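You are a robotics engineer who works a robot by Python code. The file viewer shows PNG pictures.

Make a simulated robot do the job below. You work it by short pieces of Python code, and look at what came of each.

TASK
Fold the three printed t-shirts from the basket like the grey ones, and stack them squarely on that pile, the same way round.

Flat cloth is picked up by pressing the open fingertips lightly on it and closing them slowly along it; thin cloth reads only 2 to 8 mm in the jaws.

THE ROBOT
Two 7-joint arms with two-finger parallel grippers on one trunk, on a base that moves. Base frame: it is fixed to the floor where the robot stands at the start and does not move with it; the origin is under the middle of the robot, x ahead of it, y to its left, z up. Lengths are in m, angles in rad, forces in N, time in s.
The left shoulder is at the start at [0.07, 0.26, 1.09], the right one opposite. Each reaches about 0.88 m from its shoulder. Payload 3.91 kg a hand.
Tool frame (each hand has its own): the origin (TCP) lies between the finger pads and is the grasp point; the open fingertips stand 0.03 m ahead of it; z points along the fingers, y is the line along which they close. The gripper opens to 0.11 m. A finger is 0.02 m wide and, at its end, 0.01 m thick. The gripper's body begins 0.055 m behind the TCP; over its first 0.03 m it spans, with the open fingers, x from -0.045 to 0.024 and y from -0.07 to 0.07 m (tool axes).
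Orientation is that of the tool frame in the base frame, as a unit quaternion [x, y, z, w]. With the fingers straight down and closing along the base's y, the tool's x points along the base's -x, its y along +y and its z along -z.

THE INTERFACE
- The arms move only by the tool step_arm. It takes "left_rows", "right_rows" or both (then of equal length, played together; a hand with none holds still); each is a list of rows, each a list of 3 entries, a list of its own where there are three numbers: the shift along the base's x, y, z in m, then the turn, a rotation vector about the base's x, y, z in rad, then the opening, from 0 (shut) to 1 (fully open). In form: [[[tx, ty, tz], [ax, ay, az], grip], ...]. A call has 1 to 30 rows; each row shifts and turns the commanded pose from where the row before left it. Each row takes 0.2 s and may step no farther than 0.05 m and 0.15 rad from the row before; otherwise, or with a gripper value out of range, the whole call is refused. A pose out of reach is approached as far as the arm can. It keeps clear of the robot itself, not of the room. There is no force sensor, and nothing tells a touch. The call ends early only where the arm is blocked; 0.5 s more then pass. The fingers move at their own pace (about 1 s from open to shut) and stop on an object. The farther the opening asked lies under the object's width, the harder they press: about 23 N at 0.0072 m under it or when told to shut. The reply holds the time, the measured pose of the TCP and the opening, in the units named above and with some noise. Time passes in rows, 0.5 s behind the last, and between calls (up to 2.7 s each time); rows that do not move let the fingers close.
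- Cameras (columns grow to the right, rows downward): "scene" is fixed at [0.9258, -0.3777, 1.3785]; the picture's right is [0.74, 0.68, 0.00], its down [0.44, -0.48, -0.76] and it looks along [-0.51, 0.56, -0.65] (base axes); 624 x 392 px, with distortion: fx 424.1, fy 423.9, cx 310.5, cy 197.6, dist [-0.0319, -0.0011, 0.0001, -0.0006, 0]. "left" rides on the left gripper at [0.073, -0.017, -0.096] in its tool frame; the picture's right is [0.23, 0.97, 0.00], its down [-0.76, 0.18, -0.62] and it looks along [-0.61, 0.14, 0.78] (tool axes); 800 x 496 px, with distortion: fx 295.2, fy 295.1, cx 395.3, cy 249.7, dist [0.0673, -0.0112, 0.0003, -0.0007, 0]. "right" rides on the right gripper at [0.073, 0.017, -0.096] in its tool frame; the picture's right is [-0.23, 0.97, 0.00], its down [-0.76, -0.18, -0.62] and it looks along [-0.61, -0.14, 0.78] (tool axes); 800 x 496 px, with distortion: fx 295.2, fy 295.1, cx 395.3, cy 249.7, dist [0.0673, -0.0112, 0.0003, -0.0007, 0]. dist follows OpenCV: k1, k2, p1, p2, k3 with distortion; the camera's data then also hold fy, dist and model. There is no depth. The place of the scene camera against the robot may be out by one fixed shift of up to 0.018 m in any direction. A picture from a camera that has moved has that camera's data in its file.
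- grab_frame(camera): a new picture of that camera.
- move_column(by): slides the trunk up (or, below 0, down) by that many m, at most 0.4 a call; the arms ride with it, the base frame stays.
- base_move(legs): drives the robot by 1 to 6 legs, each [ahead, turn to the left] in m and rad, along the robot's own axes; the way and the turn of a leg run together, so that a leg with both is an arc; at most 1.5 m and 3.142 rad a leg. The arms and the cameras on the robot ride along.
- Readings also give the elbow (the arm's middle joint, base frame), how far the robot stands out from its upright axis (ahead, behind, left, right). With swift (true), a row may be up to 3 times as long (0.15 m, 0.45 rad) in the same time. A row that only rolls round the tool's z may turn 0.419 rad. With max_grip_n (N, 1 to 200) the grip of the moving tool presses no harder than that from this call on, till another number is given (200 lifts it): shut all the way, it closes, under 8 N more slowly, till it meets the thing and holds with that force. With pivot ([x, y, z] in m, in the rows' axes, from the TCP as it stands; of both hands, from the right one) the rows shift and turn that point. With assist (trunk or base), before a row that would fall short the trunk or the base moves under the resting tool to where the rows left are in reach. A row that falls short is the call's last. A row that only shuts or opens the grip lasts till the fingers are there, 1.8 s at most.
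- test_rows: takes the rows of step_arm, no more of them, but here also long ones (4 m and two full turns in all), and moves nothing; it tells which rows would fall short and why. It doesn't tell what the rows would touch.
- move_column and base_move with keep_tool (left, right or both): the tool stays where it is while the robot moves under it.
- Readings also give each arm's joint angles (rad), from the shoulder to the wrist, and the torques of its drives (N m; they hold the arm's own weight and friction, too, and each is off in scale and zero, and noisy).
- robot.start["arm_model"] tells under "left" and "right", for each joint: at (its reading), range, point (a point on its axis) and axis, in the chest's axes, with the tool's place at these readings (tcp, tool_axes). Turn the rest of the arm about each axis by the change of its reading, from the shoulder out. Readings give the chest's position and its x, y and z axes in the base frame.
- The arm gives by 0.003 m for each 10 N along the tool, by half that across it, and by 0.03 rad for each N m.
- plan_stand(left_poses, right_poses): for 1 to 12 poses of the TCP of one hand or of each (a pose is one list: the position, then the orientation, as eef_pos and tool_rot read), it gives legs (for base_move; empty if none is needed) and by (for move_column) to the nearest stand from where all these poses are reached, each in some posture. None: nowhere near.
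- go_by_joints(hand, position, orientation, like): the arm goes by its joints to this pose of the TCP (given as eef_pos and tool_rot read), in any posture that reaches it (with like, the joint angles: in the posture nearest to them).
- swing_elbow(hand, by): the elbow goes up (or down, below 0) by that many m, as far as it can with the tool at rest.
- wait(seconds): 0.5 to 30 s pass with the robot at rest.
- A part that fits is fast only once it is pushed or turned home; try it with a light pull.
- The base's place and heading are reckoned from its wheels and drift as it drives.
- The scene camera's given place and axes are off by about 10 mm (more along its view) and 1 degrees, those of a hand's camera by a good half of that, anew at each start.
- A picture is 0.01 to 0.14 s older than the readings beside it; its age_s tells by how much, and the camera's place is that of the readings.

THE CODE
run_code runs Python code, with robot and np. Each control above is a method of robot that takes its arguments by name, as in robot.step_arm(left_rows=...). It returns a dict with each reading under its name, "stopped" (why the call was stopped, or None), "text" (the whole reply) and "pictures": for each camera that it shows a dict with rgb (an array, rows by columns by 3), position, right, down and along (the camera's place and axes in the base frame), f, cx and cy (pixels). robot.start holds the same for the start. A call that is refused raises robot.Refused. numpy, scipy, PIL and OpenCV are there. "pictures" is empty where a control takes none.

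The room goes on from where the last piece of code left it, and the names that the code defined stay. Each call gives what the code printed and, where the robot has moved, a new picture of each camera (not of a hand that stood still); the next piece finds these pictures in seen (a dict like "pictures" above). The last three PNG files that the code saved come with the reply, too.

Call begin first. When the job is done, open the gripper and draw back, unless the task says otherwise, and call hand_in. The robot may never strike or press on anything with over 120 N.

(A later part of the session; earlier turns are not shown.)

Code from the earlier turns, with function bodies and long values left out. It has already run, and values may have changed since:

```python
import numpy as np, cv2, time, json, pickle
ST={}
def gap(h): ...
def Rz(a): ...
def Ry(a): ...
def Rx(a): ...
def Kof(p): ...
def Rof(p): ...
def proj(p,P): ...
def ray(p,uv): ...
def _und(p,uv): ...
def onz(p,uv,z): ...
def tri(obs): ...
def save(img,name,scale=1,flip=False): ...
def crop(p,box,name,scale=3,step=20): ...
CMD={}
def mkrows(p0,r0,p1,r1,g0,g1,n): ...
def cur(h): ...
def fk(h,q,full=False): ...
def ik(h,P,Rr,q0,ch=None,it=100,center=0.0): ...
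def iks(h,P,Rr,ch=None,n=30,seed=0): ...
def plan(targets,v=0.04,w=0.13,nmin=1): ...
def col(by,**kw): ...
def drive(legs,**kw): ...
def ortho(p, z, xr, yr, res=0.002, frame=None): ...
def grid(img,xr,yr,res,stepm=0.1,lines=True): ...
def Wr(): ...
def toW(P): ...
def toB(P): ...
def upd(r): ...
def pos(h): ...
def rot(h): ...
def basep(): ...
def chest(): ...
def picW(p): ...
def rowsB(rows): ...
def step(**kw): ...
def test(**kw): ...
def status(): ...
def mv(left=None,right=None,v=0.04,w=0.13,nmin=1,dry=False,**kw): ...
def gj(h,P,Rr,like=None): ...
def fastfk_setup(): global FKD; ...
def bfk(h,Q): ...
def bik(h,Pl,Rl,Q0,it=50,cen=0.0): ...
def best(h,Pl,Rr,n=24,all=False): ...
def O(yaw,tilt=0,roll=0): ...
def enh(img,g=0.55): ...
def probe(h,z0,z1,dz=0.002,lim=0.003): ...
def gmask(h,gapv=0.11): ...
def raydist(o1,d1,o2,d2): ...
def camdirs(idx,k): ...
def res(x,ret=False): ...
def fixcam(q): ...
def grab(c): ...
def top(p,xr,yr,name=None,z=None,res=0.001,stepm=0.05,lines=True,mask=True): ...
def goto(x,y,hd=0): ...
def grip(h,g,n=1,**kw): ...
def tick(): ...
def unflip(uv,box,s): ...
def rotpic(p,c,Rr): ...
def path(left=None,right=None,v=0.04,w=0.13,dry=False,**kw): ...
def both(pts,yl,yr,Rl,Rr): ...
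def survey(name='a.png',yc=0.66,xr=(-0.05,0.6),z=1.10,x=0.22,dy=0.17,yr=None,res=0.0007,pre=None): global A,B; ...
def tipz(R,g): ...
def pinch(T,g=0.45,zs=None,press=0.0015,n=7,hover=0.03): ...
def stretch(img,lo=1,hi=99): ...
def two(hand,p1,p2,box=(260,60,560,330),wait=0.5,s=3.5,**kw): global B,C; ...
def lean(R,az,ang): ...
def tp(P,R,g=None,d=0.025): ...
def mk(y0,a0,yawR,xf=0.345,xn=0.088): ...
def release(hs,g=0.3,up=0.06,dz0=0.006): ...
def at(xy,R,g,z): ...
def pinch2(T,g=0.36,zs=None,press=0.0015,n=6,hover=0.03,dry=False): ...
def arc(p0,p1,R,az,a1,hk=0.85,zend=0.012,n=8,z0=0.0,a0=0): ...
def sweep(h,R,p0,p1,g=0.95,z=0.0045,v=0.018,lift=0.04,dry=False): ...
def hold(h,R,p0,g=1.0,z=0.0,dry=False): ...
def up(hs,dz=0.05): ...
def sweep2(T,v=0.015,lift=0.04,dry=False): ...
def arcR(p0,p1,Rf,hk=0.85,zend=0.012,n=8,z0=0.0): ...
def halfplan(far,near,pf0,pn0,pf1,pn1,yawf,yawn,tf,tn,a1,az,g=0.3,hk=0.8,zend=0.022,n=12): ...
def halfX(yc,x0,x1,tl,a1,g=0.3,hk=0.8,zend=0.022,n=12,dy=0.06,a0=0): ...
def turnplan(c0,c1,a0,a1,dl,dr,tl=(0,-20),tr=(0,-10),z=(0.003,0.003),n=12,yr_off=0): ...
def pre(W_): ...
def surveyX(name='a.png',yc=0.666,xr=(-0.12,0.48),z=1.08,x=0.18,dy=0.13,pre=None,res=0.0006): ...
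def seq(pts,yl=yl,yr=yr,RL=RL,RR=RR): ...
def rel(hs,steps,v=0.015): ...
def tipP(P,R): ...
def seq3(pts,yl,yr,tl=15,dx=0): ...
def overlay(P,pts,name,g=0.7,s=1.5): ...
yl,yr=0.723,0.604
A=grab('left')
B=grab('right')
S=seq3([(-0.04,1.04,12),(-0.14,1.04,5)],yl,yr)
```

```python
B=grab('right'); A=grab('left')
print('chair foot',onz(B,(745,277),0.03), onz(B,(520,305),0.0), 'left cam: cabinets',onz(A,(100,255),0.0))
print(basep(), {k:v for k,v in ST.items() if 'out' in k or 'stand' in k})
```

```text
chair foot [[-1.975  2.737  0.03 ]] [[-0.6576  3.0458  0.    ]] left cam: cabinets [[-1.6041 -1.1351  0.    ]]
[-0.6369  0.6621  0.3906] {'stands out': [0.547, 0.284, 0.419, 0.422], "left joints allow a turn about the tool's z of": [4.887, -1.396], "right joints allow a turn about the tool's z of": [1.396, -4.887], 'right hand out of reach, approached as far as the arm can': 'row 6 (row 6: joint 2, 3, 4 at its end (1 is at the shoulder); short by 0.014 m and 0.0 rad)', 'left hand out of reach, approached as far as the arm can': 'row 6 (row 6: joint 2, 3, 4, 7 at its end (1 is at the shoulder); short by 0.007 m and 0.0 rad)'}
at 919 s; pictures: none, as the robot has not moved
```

```python
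b=basep()
drive([[0,np.radians(-90-b[2])],[-(1.249-b[1]),0],[0,np.radians(90)]])
print(basep())
b=basep(); drive([[0.2,0]])
A=grab('left');B=grab('right')
top([A,B],(-0.05,0.45),(1.0,1.5),'a.png',z=0.776,res=0.0005)
status(); tick()
```

```text
[-0.6293  1.2417 -0.6407]
left [0.065  1.2992 1.0686] z [ 0.08 -0.25 -0.96] y [ 1.   -0.02  0.08] gap 0.0066 q [ 2.31  0.31 -1.93  1.83 -0.97  0.56  1.65] elb [-0.08  1.59  1.34]
right [0.0627 1.1661 1.0696] z [ 0.08  0.26 -0.96] y [-1.    0.01 -0.08] gap 0.0076 q [ 2.34  0.32 -1.97  1.85 -0.92  0.57  1.67] elb [-0.09  0.88  1.35]
base [-0.4291  1.2398 -0.9272] chest z 1.1069 t 932.2 stopped None
wall 197 sim 16.2 03:57
at 932 s; pictures: scene, right, left, a.png
```

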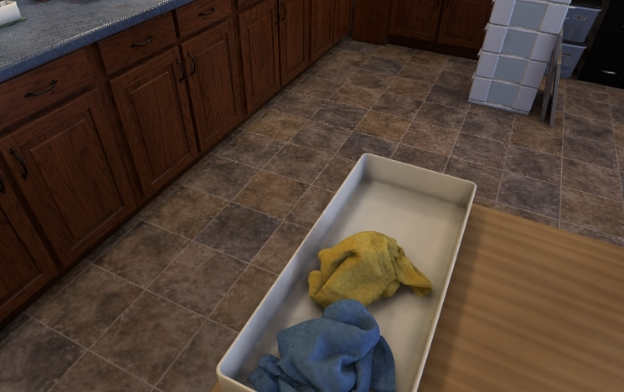

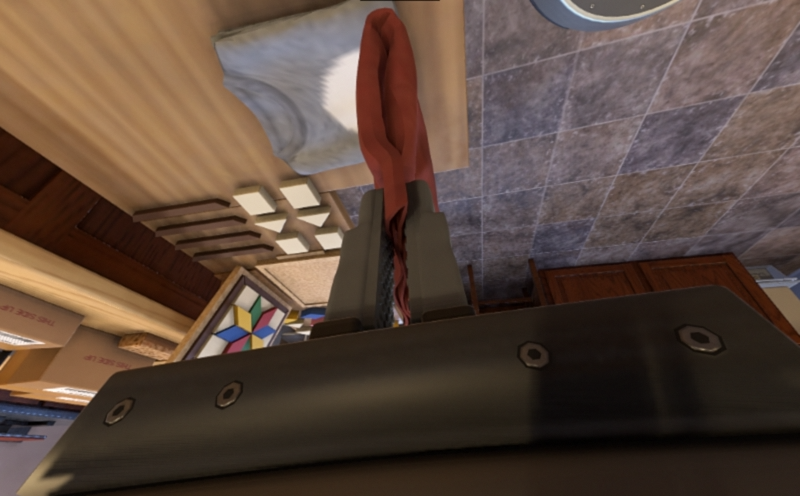

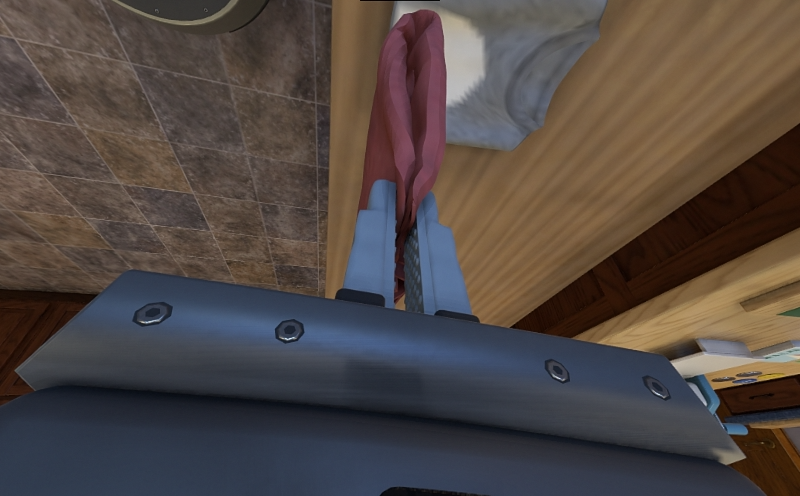

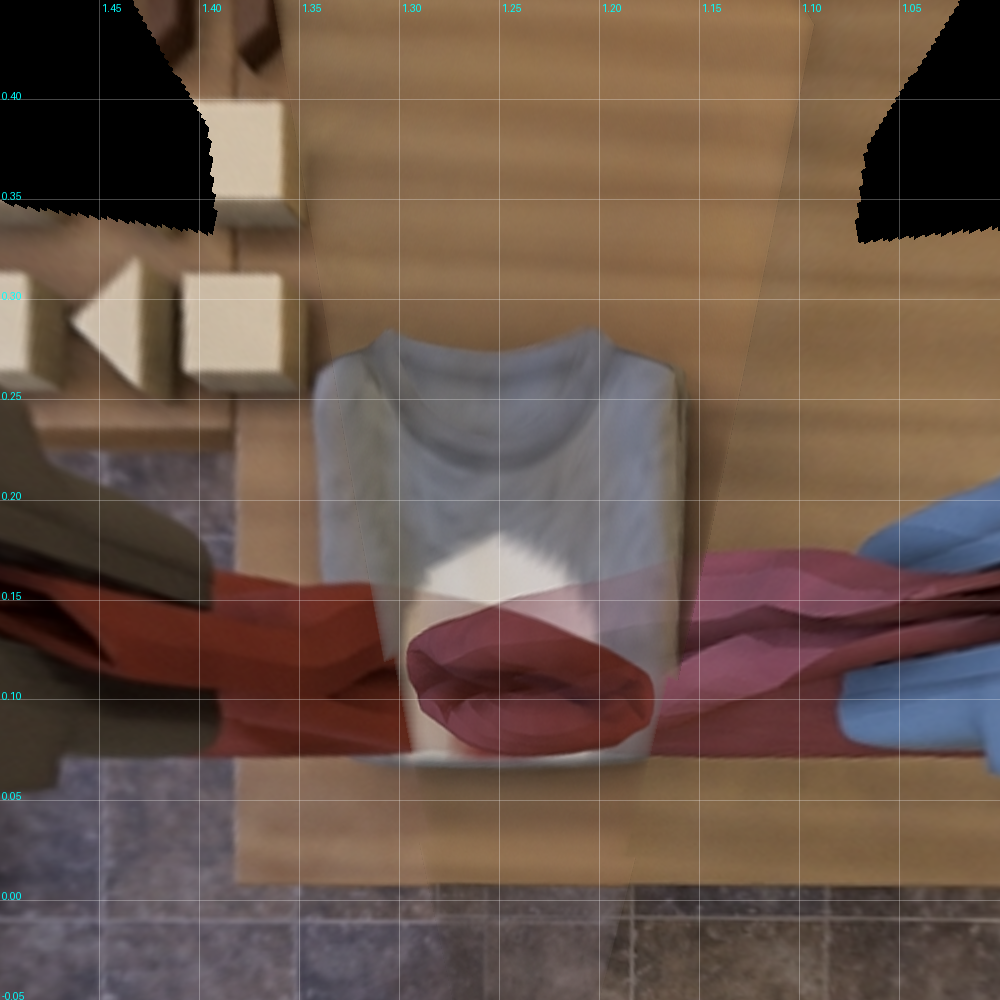

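```python
path(**seq3([(-0.03,1.04,0)],1.25+0.0595-0.008,1.25-0.0595-0.008),v=0.025)
drive([[0.105,0]]); print(basep())
yl,yr=1.25+0.0595,1.25-0.0595
LAY=[(0.062,1.0,-5),(0.066,0.955,-10),(0.10,0.935,-18),(0.15,0.905,-24),(0.195,0.865,-25),(0.225,0.825,-25),(0.237,0.797,-25)]
REL=[(0.242,0.797,-25,0.22),(0.27,0.805,-15,0.22),(0.30,0.83,-5,0.22),(0.29,0.90,0,0.22)]
path(**seq3(LAY+REL,yl,yr),dry=True)
status(); tick()
```

```text
[-0.3305  1.2411 -0.9272]
20 rows; every row is in reach
left [0.0704 1.3088 1.0696] z [ 0.   -0.26 -0.97] y [1. 0. 0.] gap 0.0066 q [ 2.34  0.41 -1.79  2.14 -0.95  0.56  1.94] elb [0.01 1.62 1.35]
right [0.0717 1.1736 1.0692] z [ 0.01  0.26 -0.97] y [-1.    0.   -0.01] gap 0.0076 q [ 2.37  0.37 -1.83  2.12 -0.9   0.57  1.93] elb [-0.    0.87  1.36]
base [-0.3305  1.2411 -0.9272] chest z 1.1072 t 937.8 stopped None
wall 137 sim 5.6 03:59
at 938 s; pictures: scene, right, left
```

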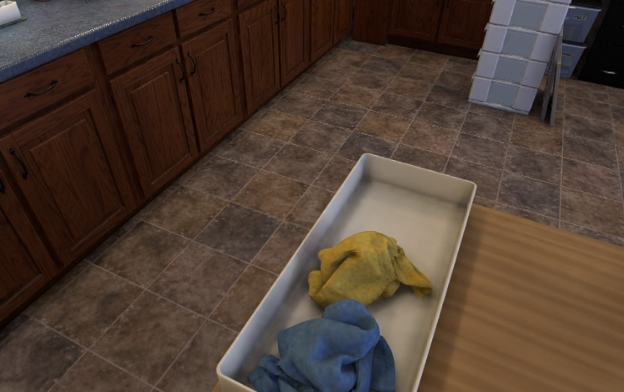

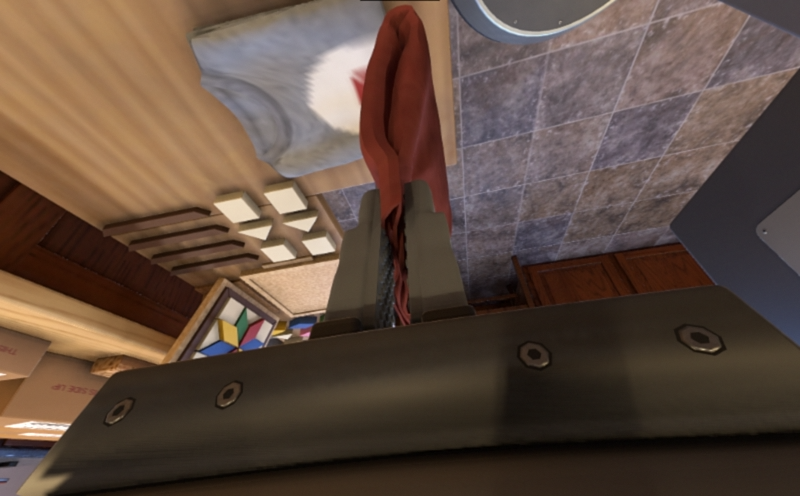

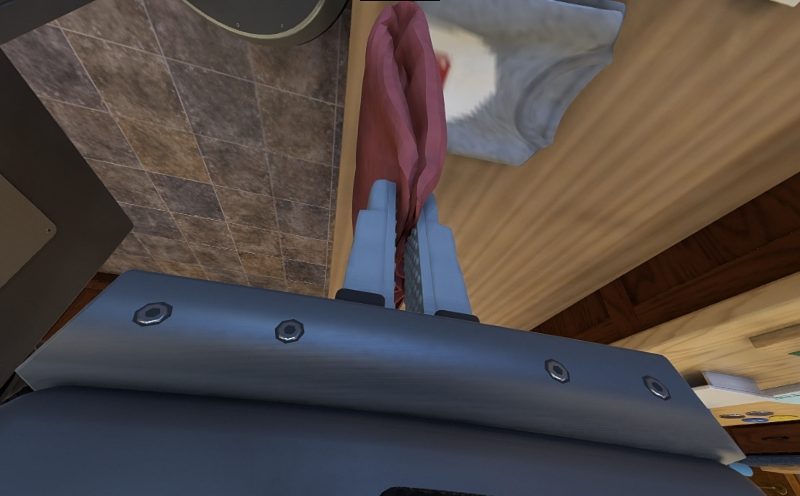

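```python
path(**seq3(LAY[:4],yl,yr),v=0.02)
A=grab('left');B=grab('right')
top([A,B],(-0.05,0.45),(1.0,1.5),'a.png',z=0.785,res=0.0005)
status(); tick()
```

```text
left [0.1633 1.318  0.9309] z [-0.39 -0.26 -0.88] y [ 0.91  0.   -0.4 ] gap 0.0066 q [ 1.98  0.27 -2.08  1.61 -0.94  0.83  1.52] elb [0.09 1.57 1.24]
right [0.161  1.1836 0.9324] z [-0.39  0.26 -0.88] y [-0.91 -0.    0.41] gap 0.0076 q [ 1.98  0.18 -2.09  1.56 -0.88  0.86  1.55] elb [0.09 0.93 1.24]
base [-0.3305  1.2411 -0.9272] chest z 1.1074 t 944.9 stopped None
wall 86 sim 7.1 04:00
at 945 s; pictures: scene, right, left, a.png
```

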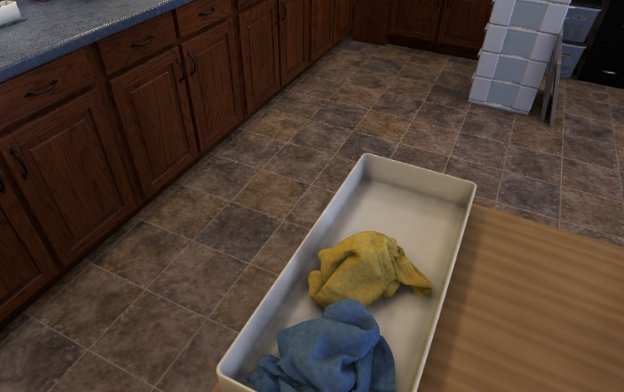

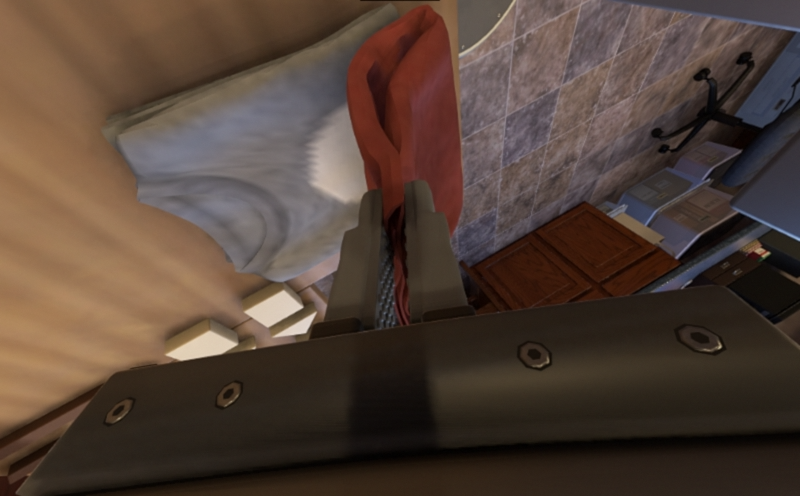

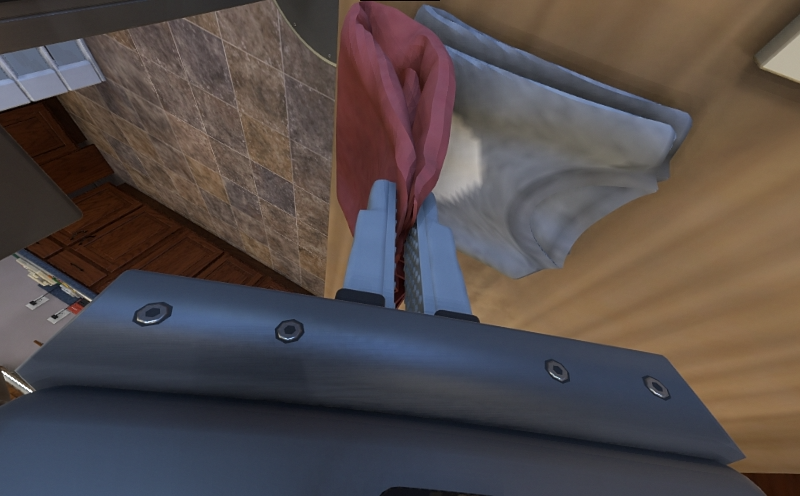

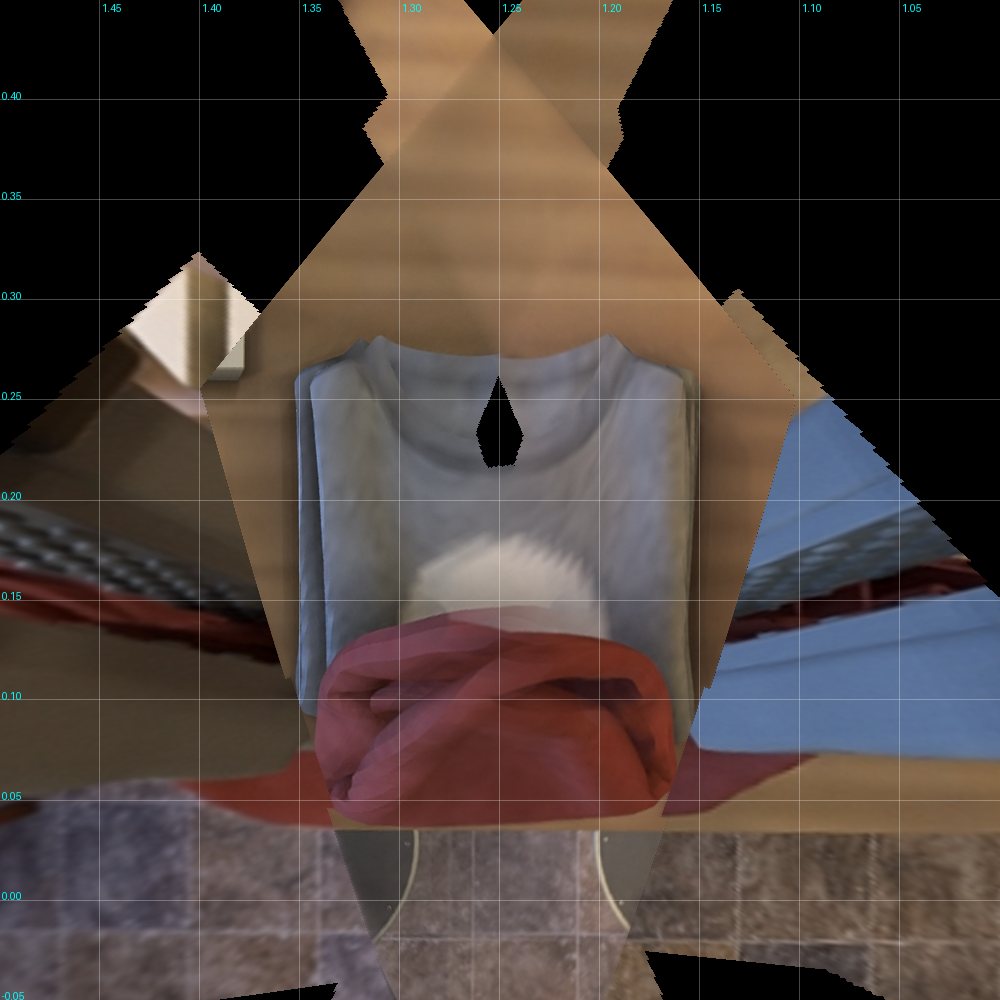

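```python
path(**seq3(LAY[4:],yl,yr),v=0.012)
A=grab('left');B=grab('right')
top(A,(-0.0,0.35),(1.08,1.43),'a.png',z=0.785,res=0.0005);top(B,(-0.0,0.35),(1.08,1.43),'b.png',z=0.785,res=0.0005)
status(); tick()
```

```text
left [0.2519 1.3176 0.8253] z [-0.41 -0.26 -0.87] y [ 0.91 -0.   -0.42] gap 0.0073 q [ 1.75  0.03 -2.35  1.02 -0.87  1.04  1.23] elb [0.12 1.48 1.15]
right [0.2491 1.1836 0.826 ] z [-0.41  0.26 -0.88] y [-0.91 -0.    0.42] gap 0.0076 q [ 1.75 -0.05 -2.37  0.98 -0.81  1.07  1.29] elb [0.11 1.02 1.15]
base [-0.3305  1.2411 -0.9272] chest z 1.1075 t 948.5 stopped None
wall 48 sim 3.6 04:01
at 949 s; pictures: scene, right, left, a.png, b.png
```

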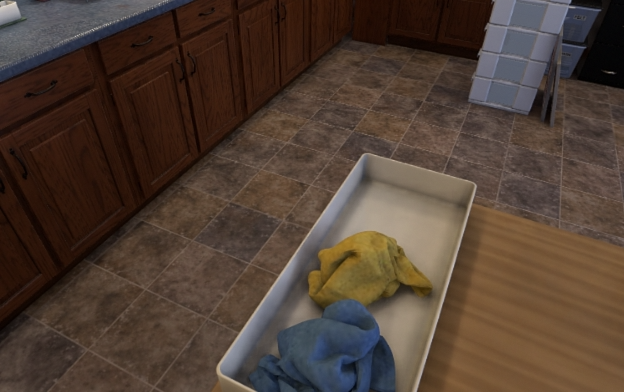

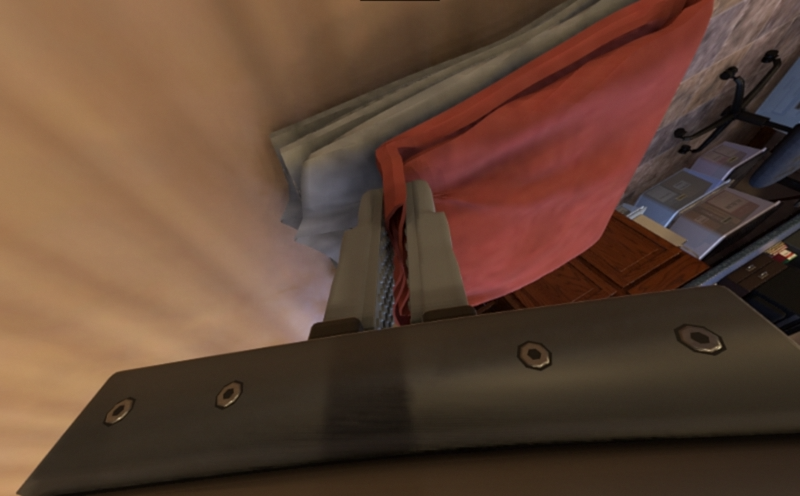

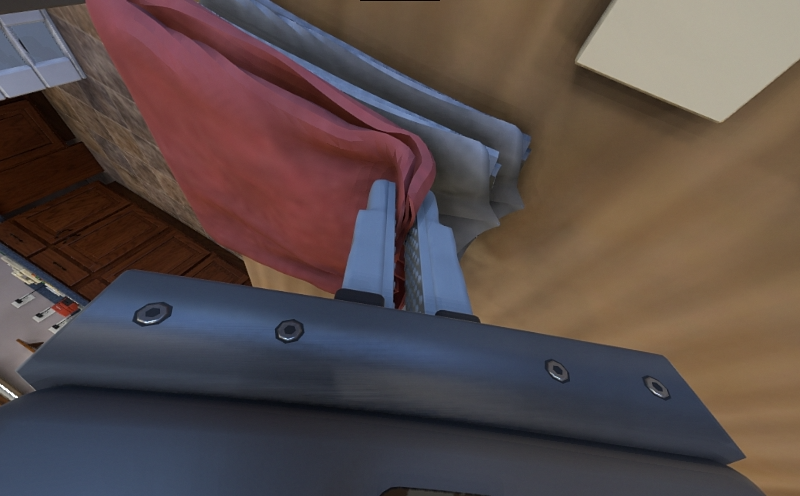

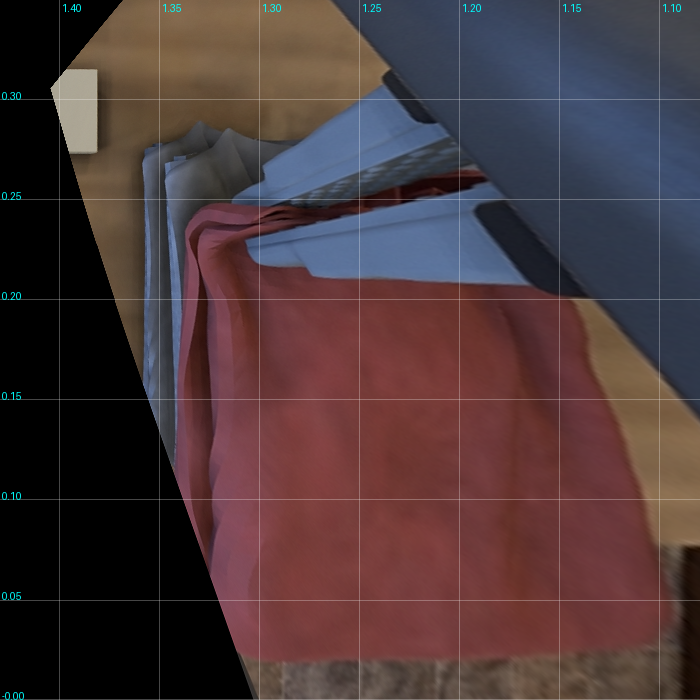

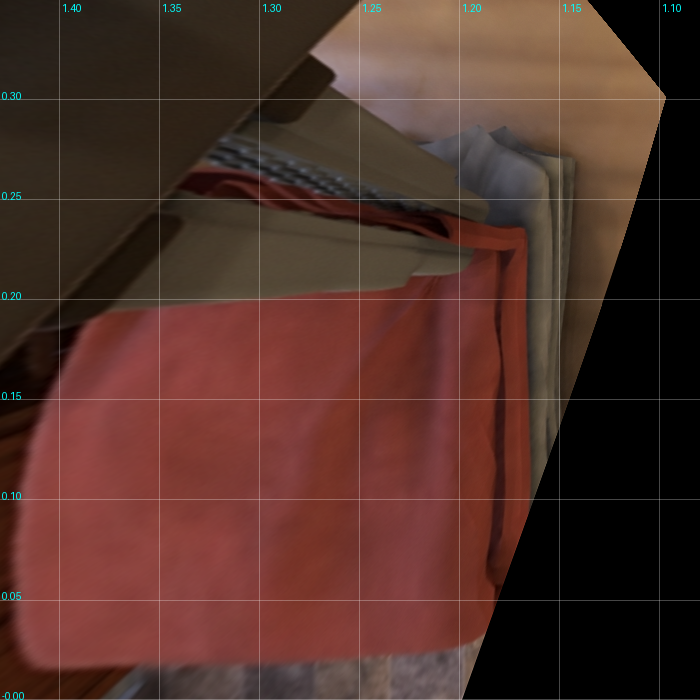

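```python
print(tri([(A,(90,3)),(B,(600,240))])); print(tri([(A,(207,250)),(B,(712,8))]))
```

```text
(array([0.0796, 1.3332, 0.812 ]), [0.0022, 0.0022])
(array([0.0936, 1.1648, 0.8182]), [0.0032, 0.0032])
at 949 s; pictures: none, as the robot has not moved
```

```python
path(**seq3([REL[0],REL[0]]+REL[1:],yl,yr),v=0.014)
def surveyP(name='a.png',z=0.80):
    global A,B
    path(left=[([0.17,1.25+0.12,1.06],O(-100,-8),1.0)],right=[([0.17,1.25-0.12,1.06],O(100,-8),1.0)],v=0.048,w=0.145)
    A=grab('left');B=grab('right'); top([A,B],(-0.02,0.38),(1.05,1.45),name,res=0.0004,z=z)
surveyP()
status(); tick()
```

```text
left [0.1719 1.3717 1.0591] z [ 0.02  0.14 -0.99] y [ 0.98 -0.18 -0.  ] gap 0.1101 q [ 2.41  0.15 -2.14  1.75 -1.19  0.71  1.29] elb [0.01 1.53 1.38]
right [0.1712 1.1318 1.0604] z [ 0.02 -0.13 -0.99] y [-0.99 -0.17  0.  ] gap 0.1101 q [ 2.43  0.06 -2.19  1.7  -1.09  0.76  1.32] elb [0.   0.98 1.38]
base [-0.3303  1.241  -0.9272] chest z 1.1074 t 953.4 stopped None
wall 41 sim 4.9 04:02
at 953 s; pictures: scene, right, left, a.png
```

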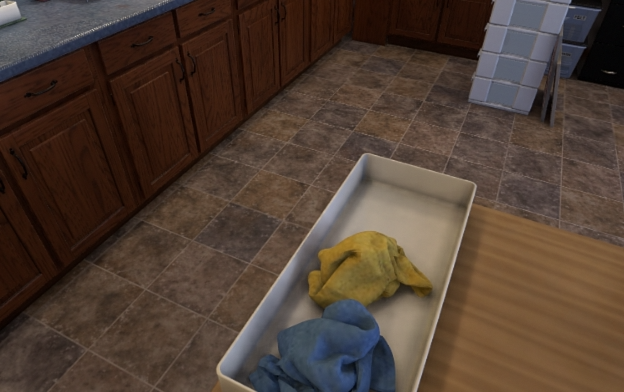

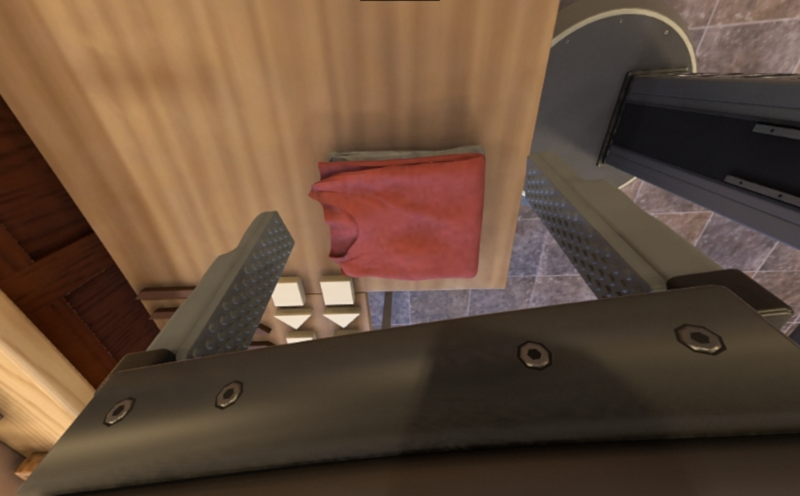

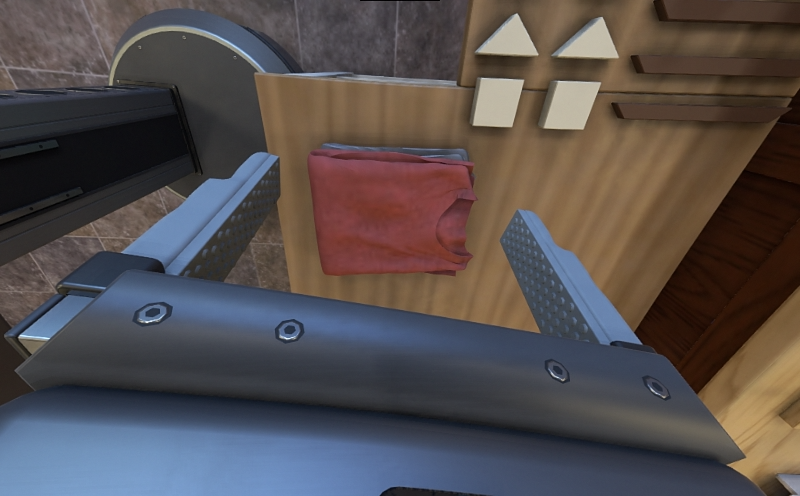

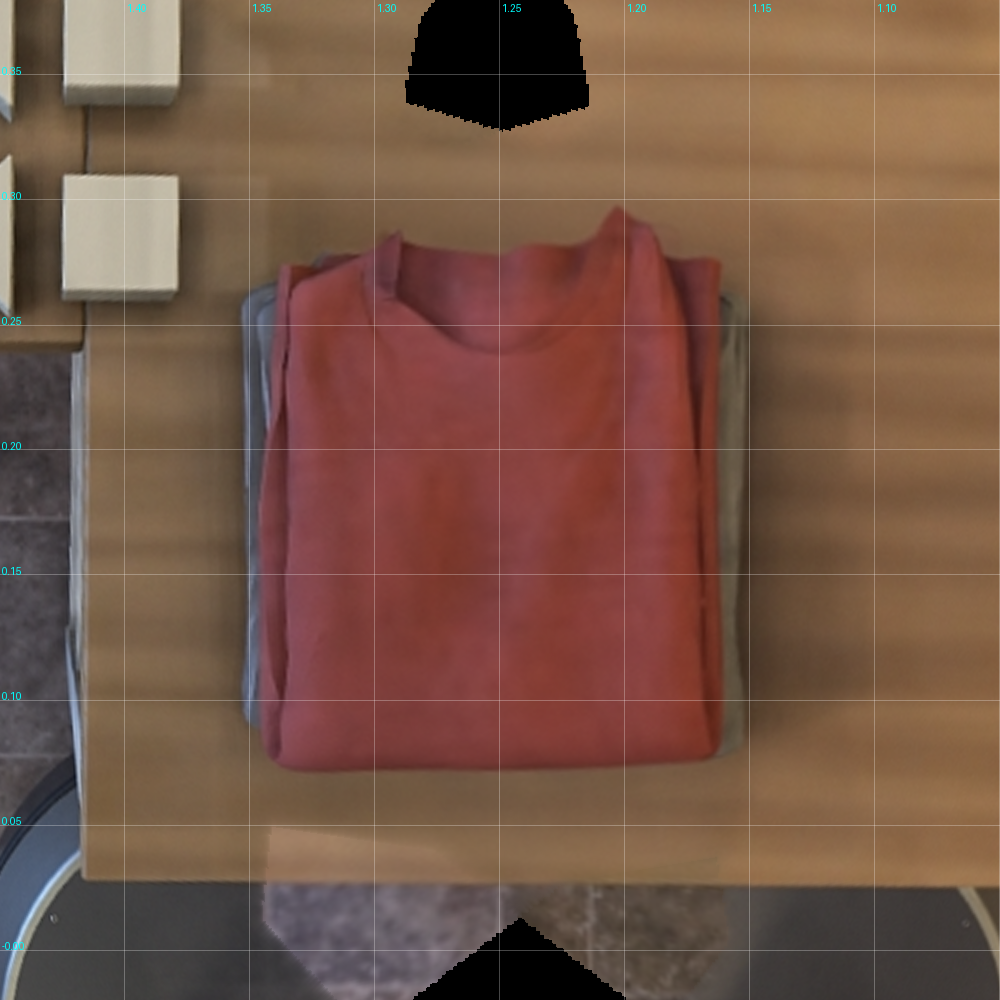

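```python
path(right=[([0.17,1.06,0.86],O(95,40),1.0)],left=[([0.05,1.36,1.0],O(-120,0),1.0)],v=0.048,w=0.145)
B=grab('right'); A=grab('left'); save(enh(B['rgb'],0.7)[60:330,200:620],'a.png',2.5,True)
status(); tick()
```

```text
left [0.053  1.3601 1.0007] z [ 0. -0. -1.] y [ 0.87 -0.5   0.  ] gap 0.1101 q [ 2.35  0.32 -1.96  2.28 -0.99  0.48  1.45] elb [0.01 1.59 1.36]
right [0.1707 1.0584 0.8606] z [-0.05  0.64 -0.77] y [-1.   -0.08 -0.  ] gap 0.1101 q [ 1.84  0.76 -2.18  1.88 -0.49  0.41  1.14] elb [0.02 0.73 1.17]
base [-0.3305  1.2411 -0.9272] chest z 1.1086 t 955.8 stopped None
wall 16 sim 2.4 04:02
at 956 s; pictures: scene, right, left, a.png
```

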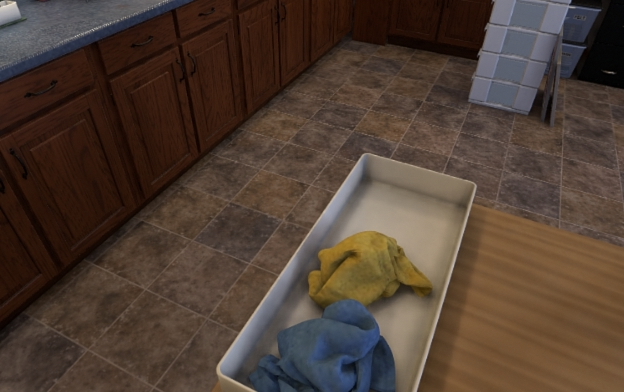

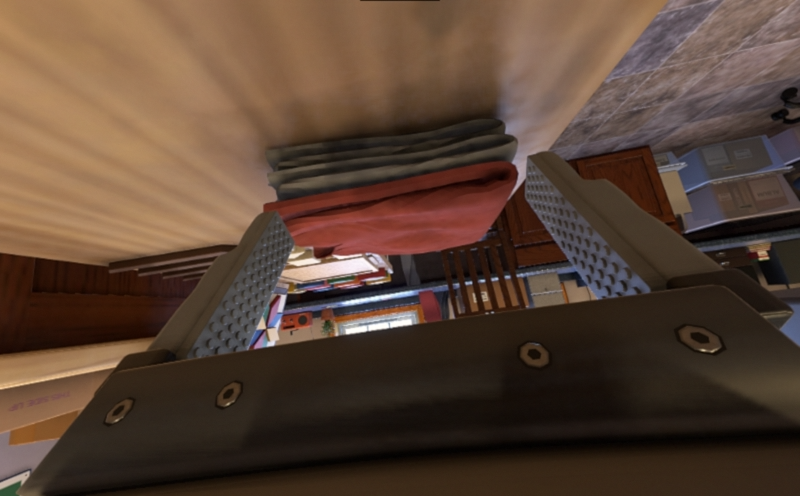

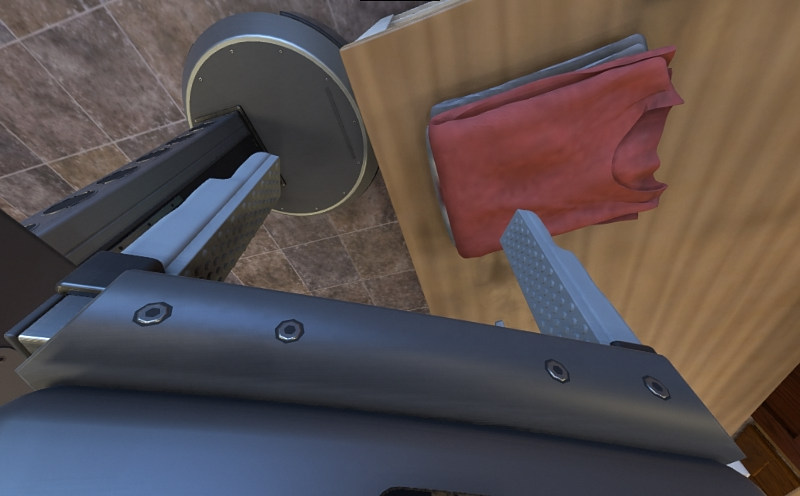

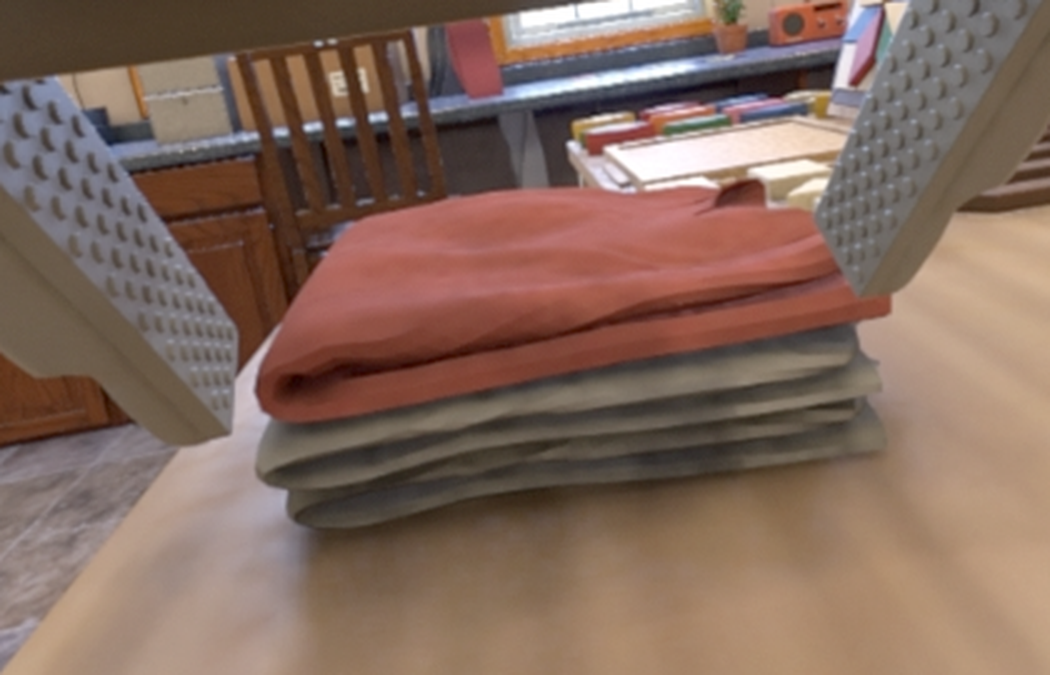

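```python
path(left=[([0.1,1.40,1.06],O(-100,0),1.0)],right=[([0.1,1.08,1.06],O(100,0),1.0)],v=0.048,w=0.145)
drive([[-0.03,0]])
b=basep(); drive([[0,np.radians(-90-b[2])],[b[1]-0.50,0],[0,np.radians(90)]])
b=basep(); print(b)
A=grab('left');B=grab('right')
top([A,B],(-0.1,0.7),(-0.1,0.9),'a.png',res=0.001)
status(); tick()
```

```text
[-0.3606  0.4966  0.1041]
left [0.0704 0.6625 1.0595] z [ 0. -0. -1.] y [ 0.99 -0.16  0.  ] gap 0.1101 q [ 2.44  0.41 -2.01  2.09 -1.12  0.65  1.49] elb [-0.05  0.88  1.37]
right [0.0718 0.3442 1.0615] z [-0.  0. -1.] y [-0.98 -0.19  0.  ] gap 0.1101 q [ 2.48  0.36 -2.07  2.06 -1.04  0.68  1.48] elb [-0.05  0.13  1.38]
base [-0.3606  0.4966  0.1041] chest z 1.1064 t 971.4 stopped None
wall 32 sim 15.6 04:03
at 971 s; pictures: scene, right, left, a.png
```

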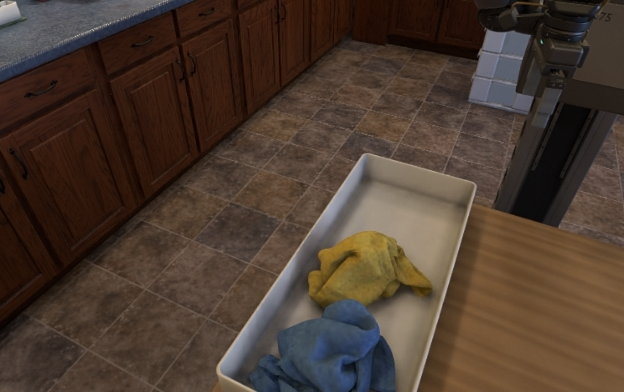

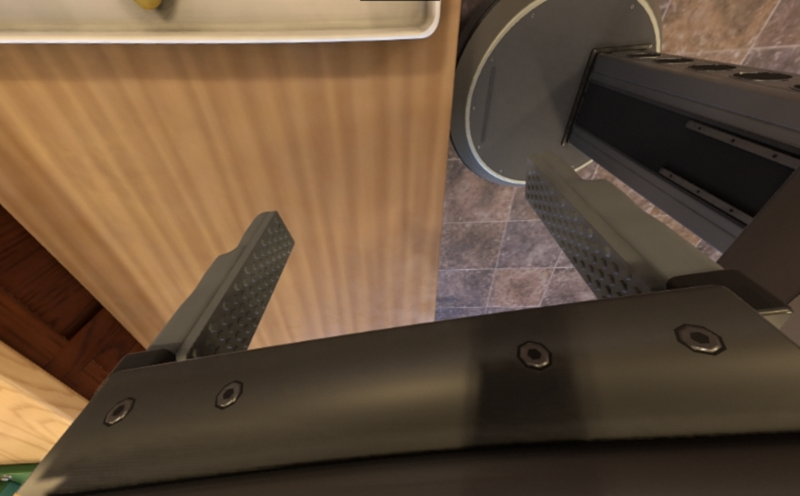

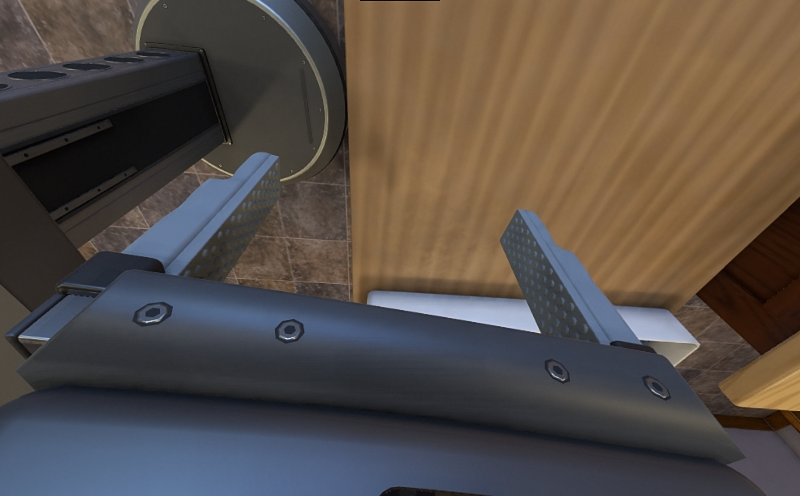

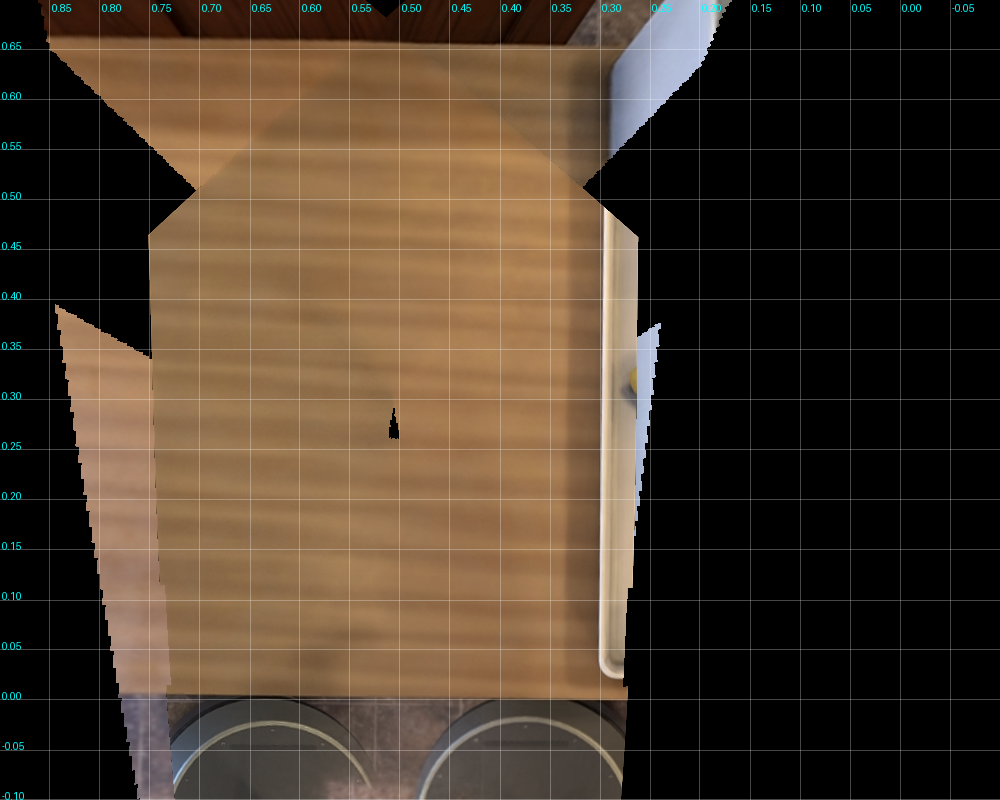

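```python
drive([[0.035,0]])
path(right=[([0.30,0.14,0.98],O(110,-10),1.0)],v=0.048,w=0.145); B=grab('right')
path(right=[([0.31,0.17,0.98],O(200,-15),1.0)],v=0.048,w=0.145); C=grab('right')
top(B,(0.18,0.68),(-0.05,0.35),'a.png',z=0.78,res=0.0005); top(C,(0.18,0.68),(-0.05,0.35),'b.png',z=0.78,res=0.0005)
status(); tick()
```

```text
left [0.104  0.664  1.0584] z [ 0. -0. -1.] y [ 0.99 -0.16  0.  ] gap 0.1101 q [ 2.44  0.41 -2.01  2.09 -1.12  0.65  1.49] elb [-0.01  0.89  1.37]
right [0.3134 0.1699 0.9794] z [ 0.24  0.09 -0.97] y [ 0.34 -0.94 -0.  ] gap 0.1101 q [ 2.14  0.6  -2.22  1.47 -1.06  0.37 -1.04] elb [0.03 0.05 1.26]
base [-0.3308  0.4989 -0.0678] chest z 1.1074 t 978.8 stopped None
wall 21 sim 7.4 04:03
at 979 s; pictures: scene, right, left, a.png, b.png
```

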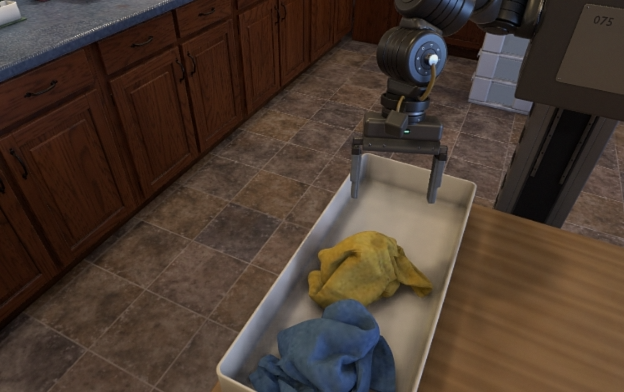

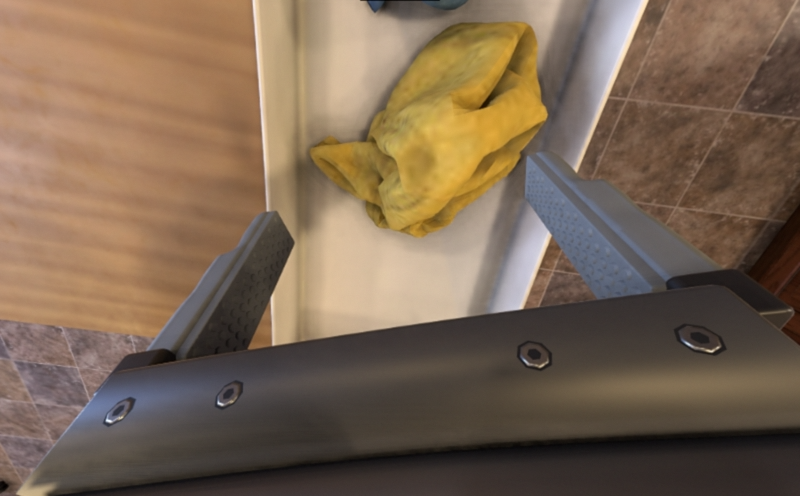

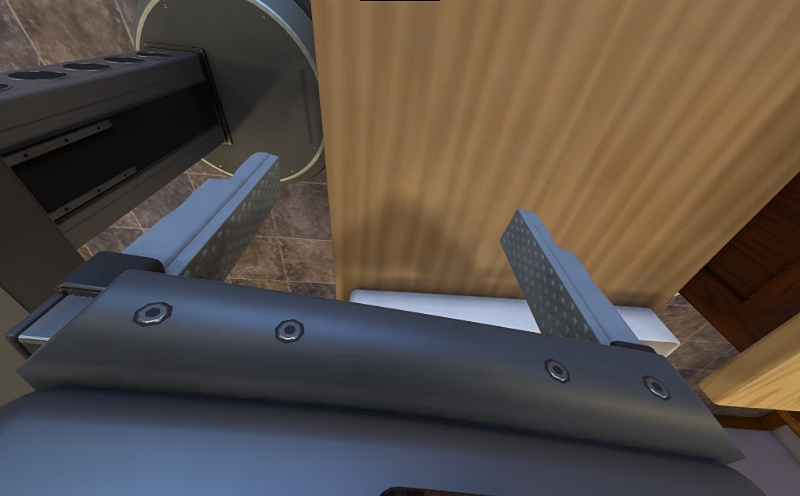

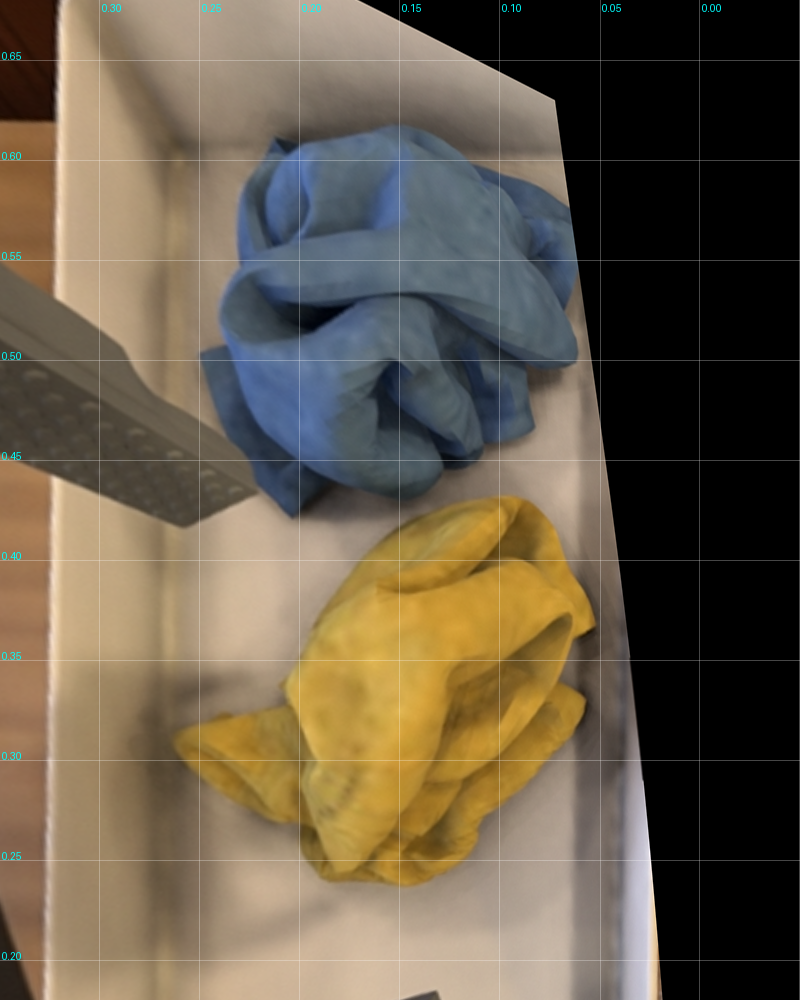

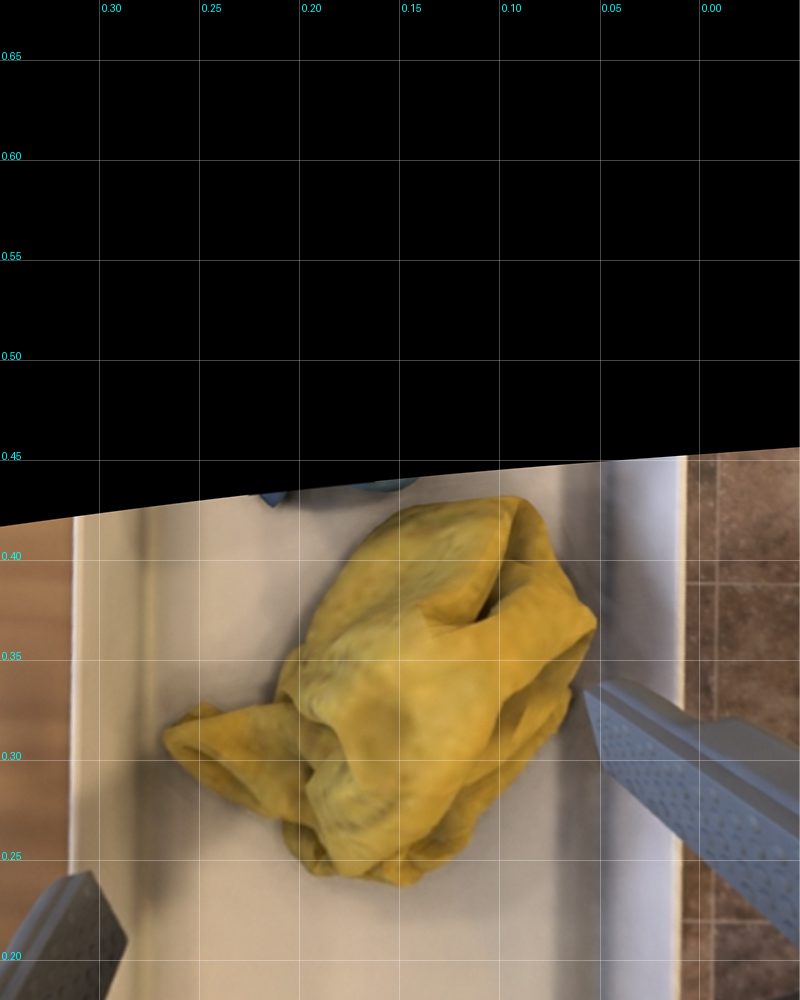

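```python
two('right',([0.30,0.245,0.90],O(170,0),1.0),([0.30,0.25,0.89],O(100,0),1.0),box=(250,20,580,290),s=3,v=0.048,w=0.145)
status(); tick()
```

```text
left [0.1041 0.6641 1.0583] z [ 0. -0. -1.] y [ 0.99 -0.16  0.  ] gap 0.1101 q [ 2.44  0.41 -2.01  2.09 -1.12  0.65  1.49] elb [-0.01  0.88  1.37]
right [0.3041 0.2485 0.8889] z [-0. -0. -1.] y [-0.99 -0.17  0.  ] gap 0.1101 q [ 1.89  0.35 -2.11  1.26 -1.26  0.41  0.72] elb [0.1  0.13 1.21]
base [-0.3308  0.4989 -0.0678] chest z 1.106 t 983.7 stopped None
wall 21 sim 4.9 04:03
at 984 s; pictures: scene, right, a.png, b.png
```

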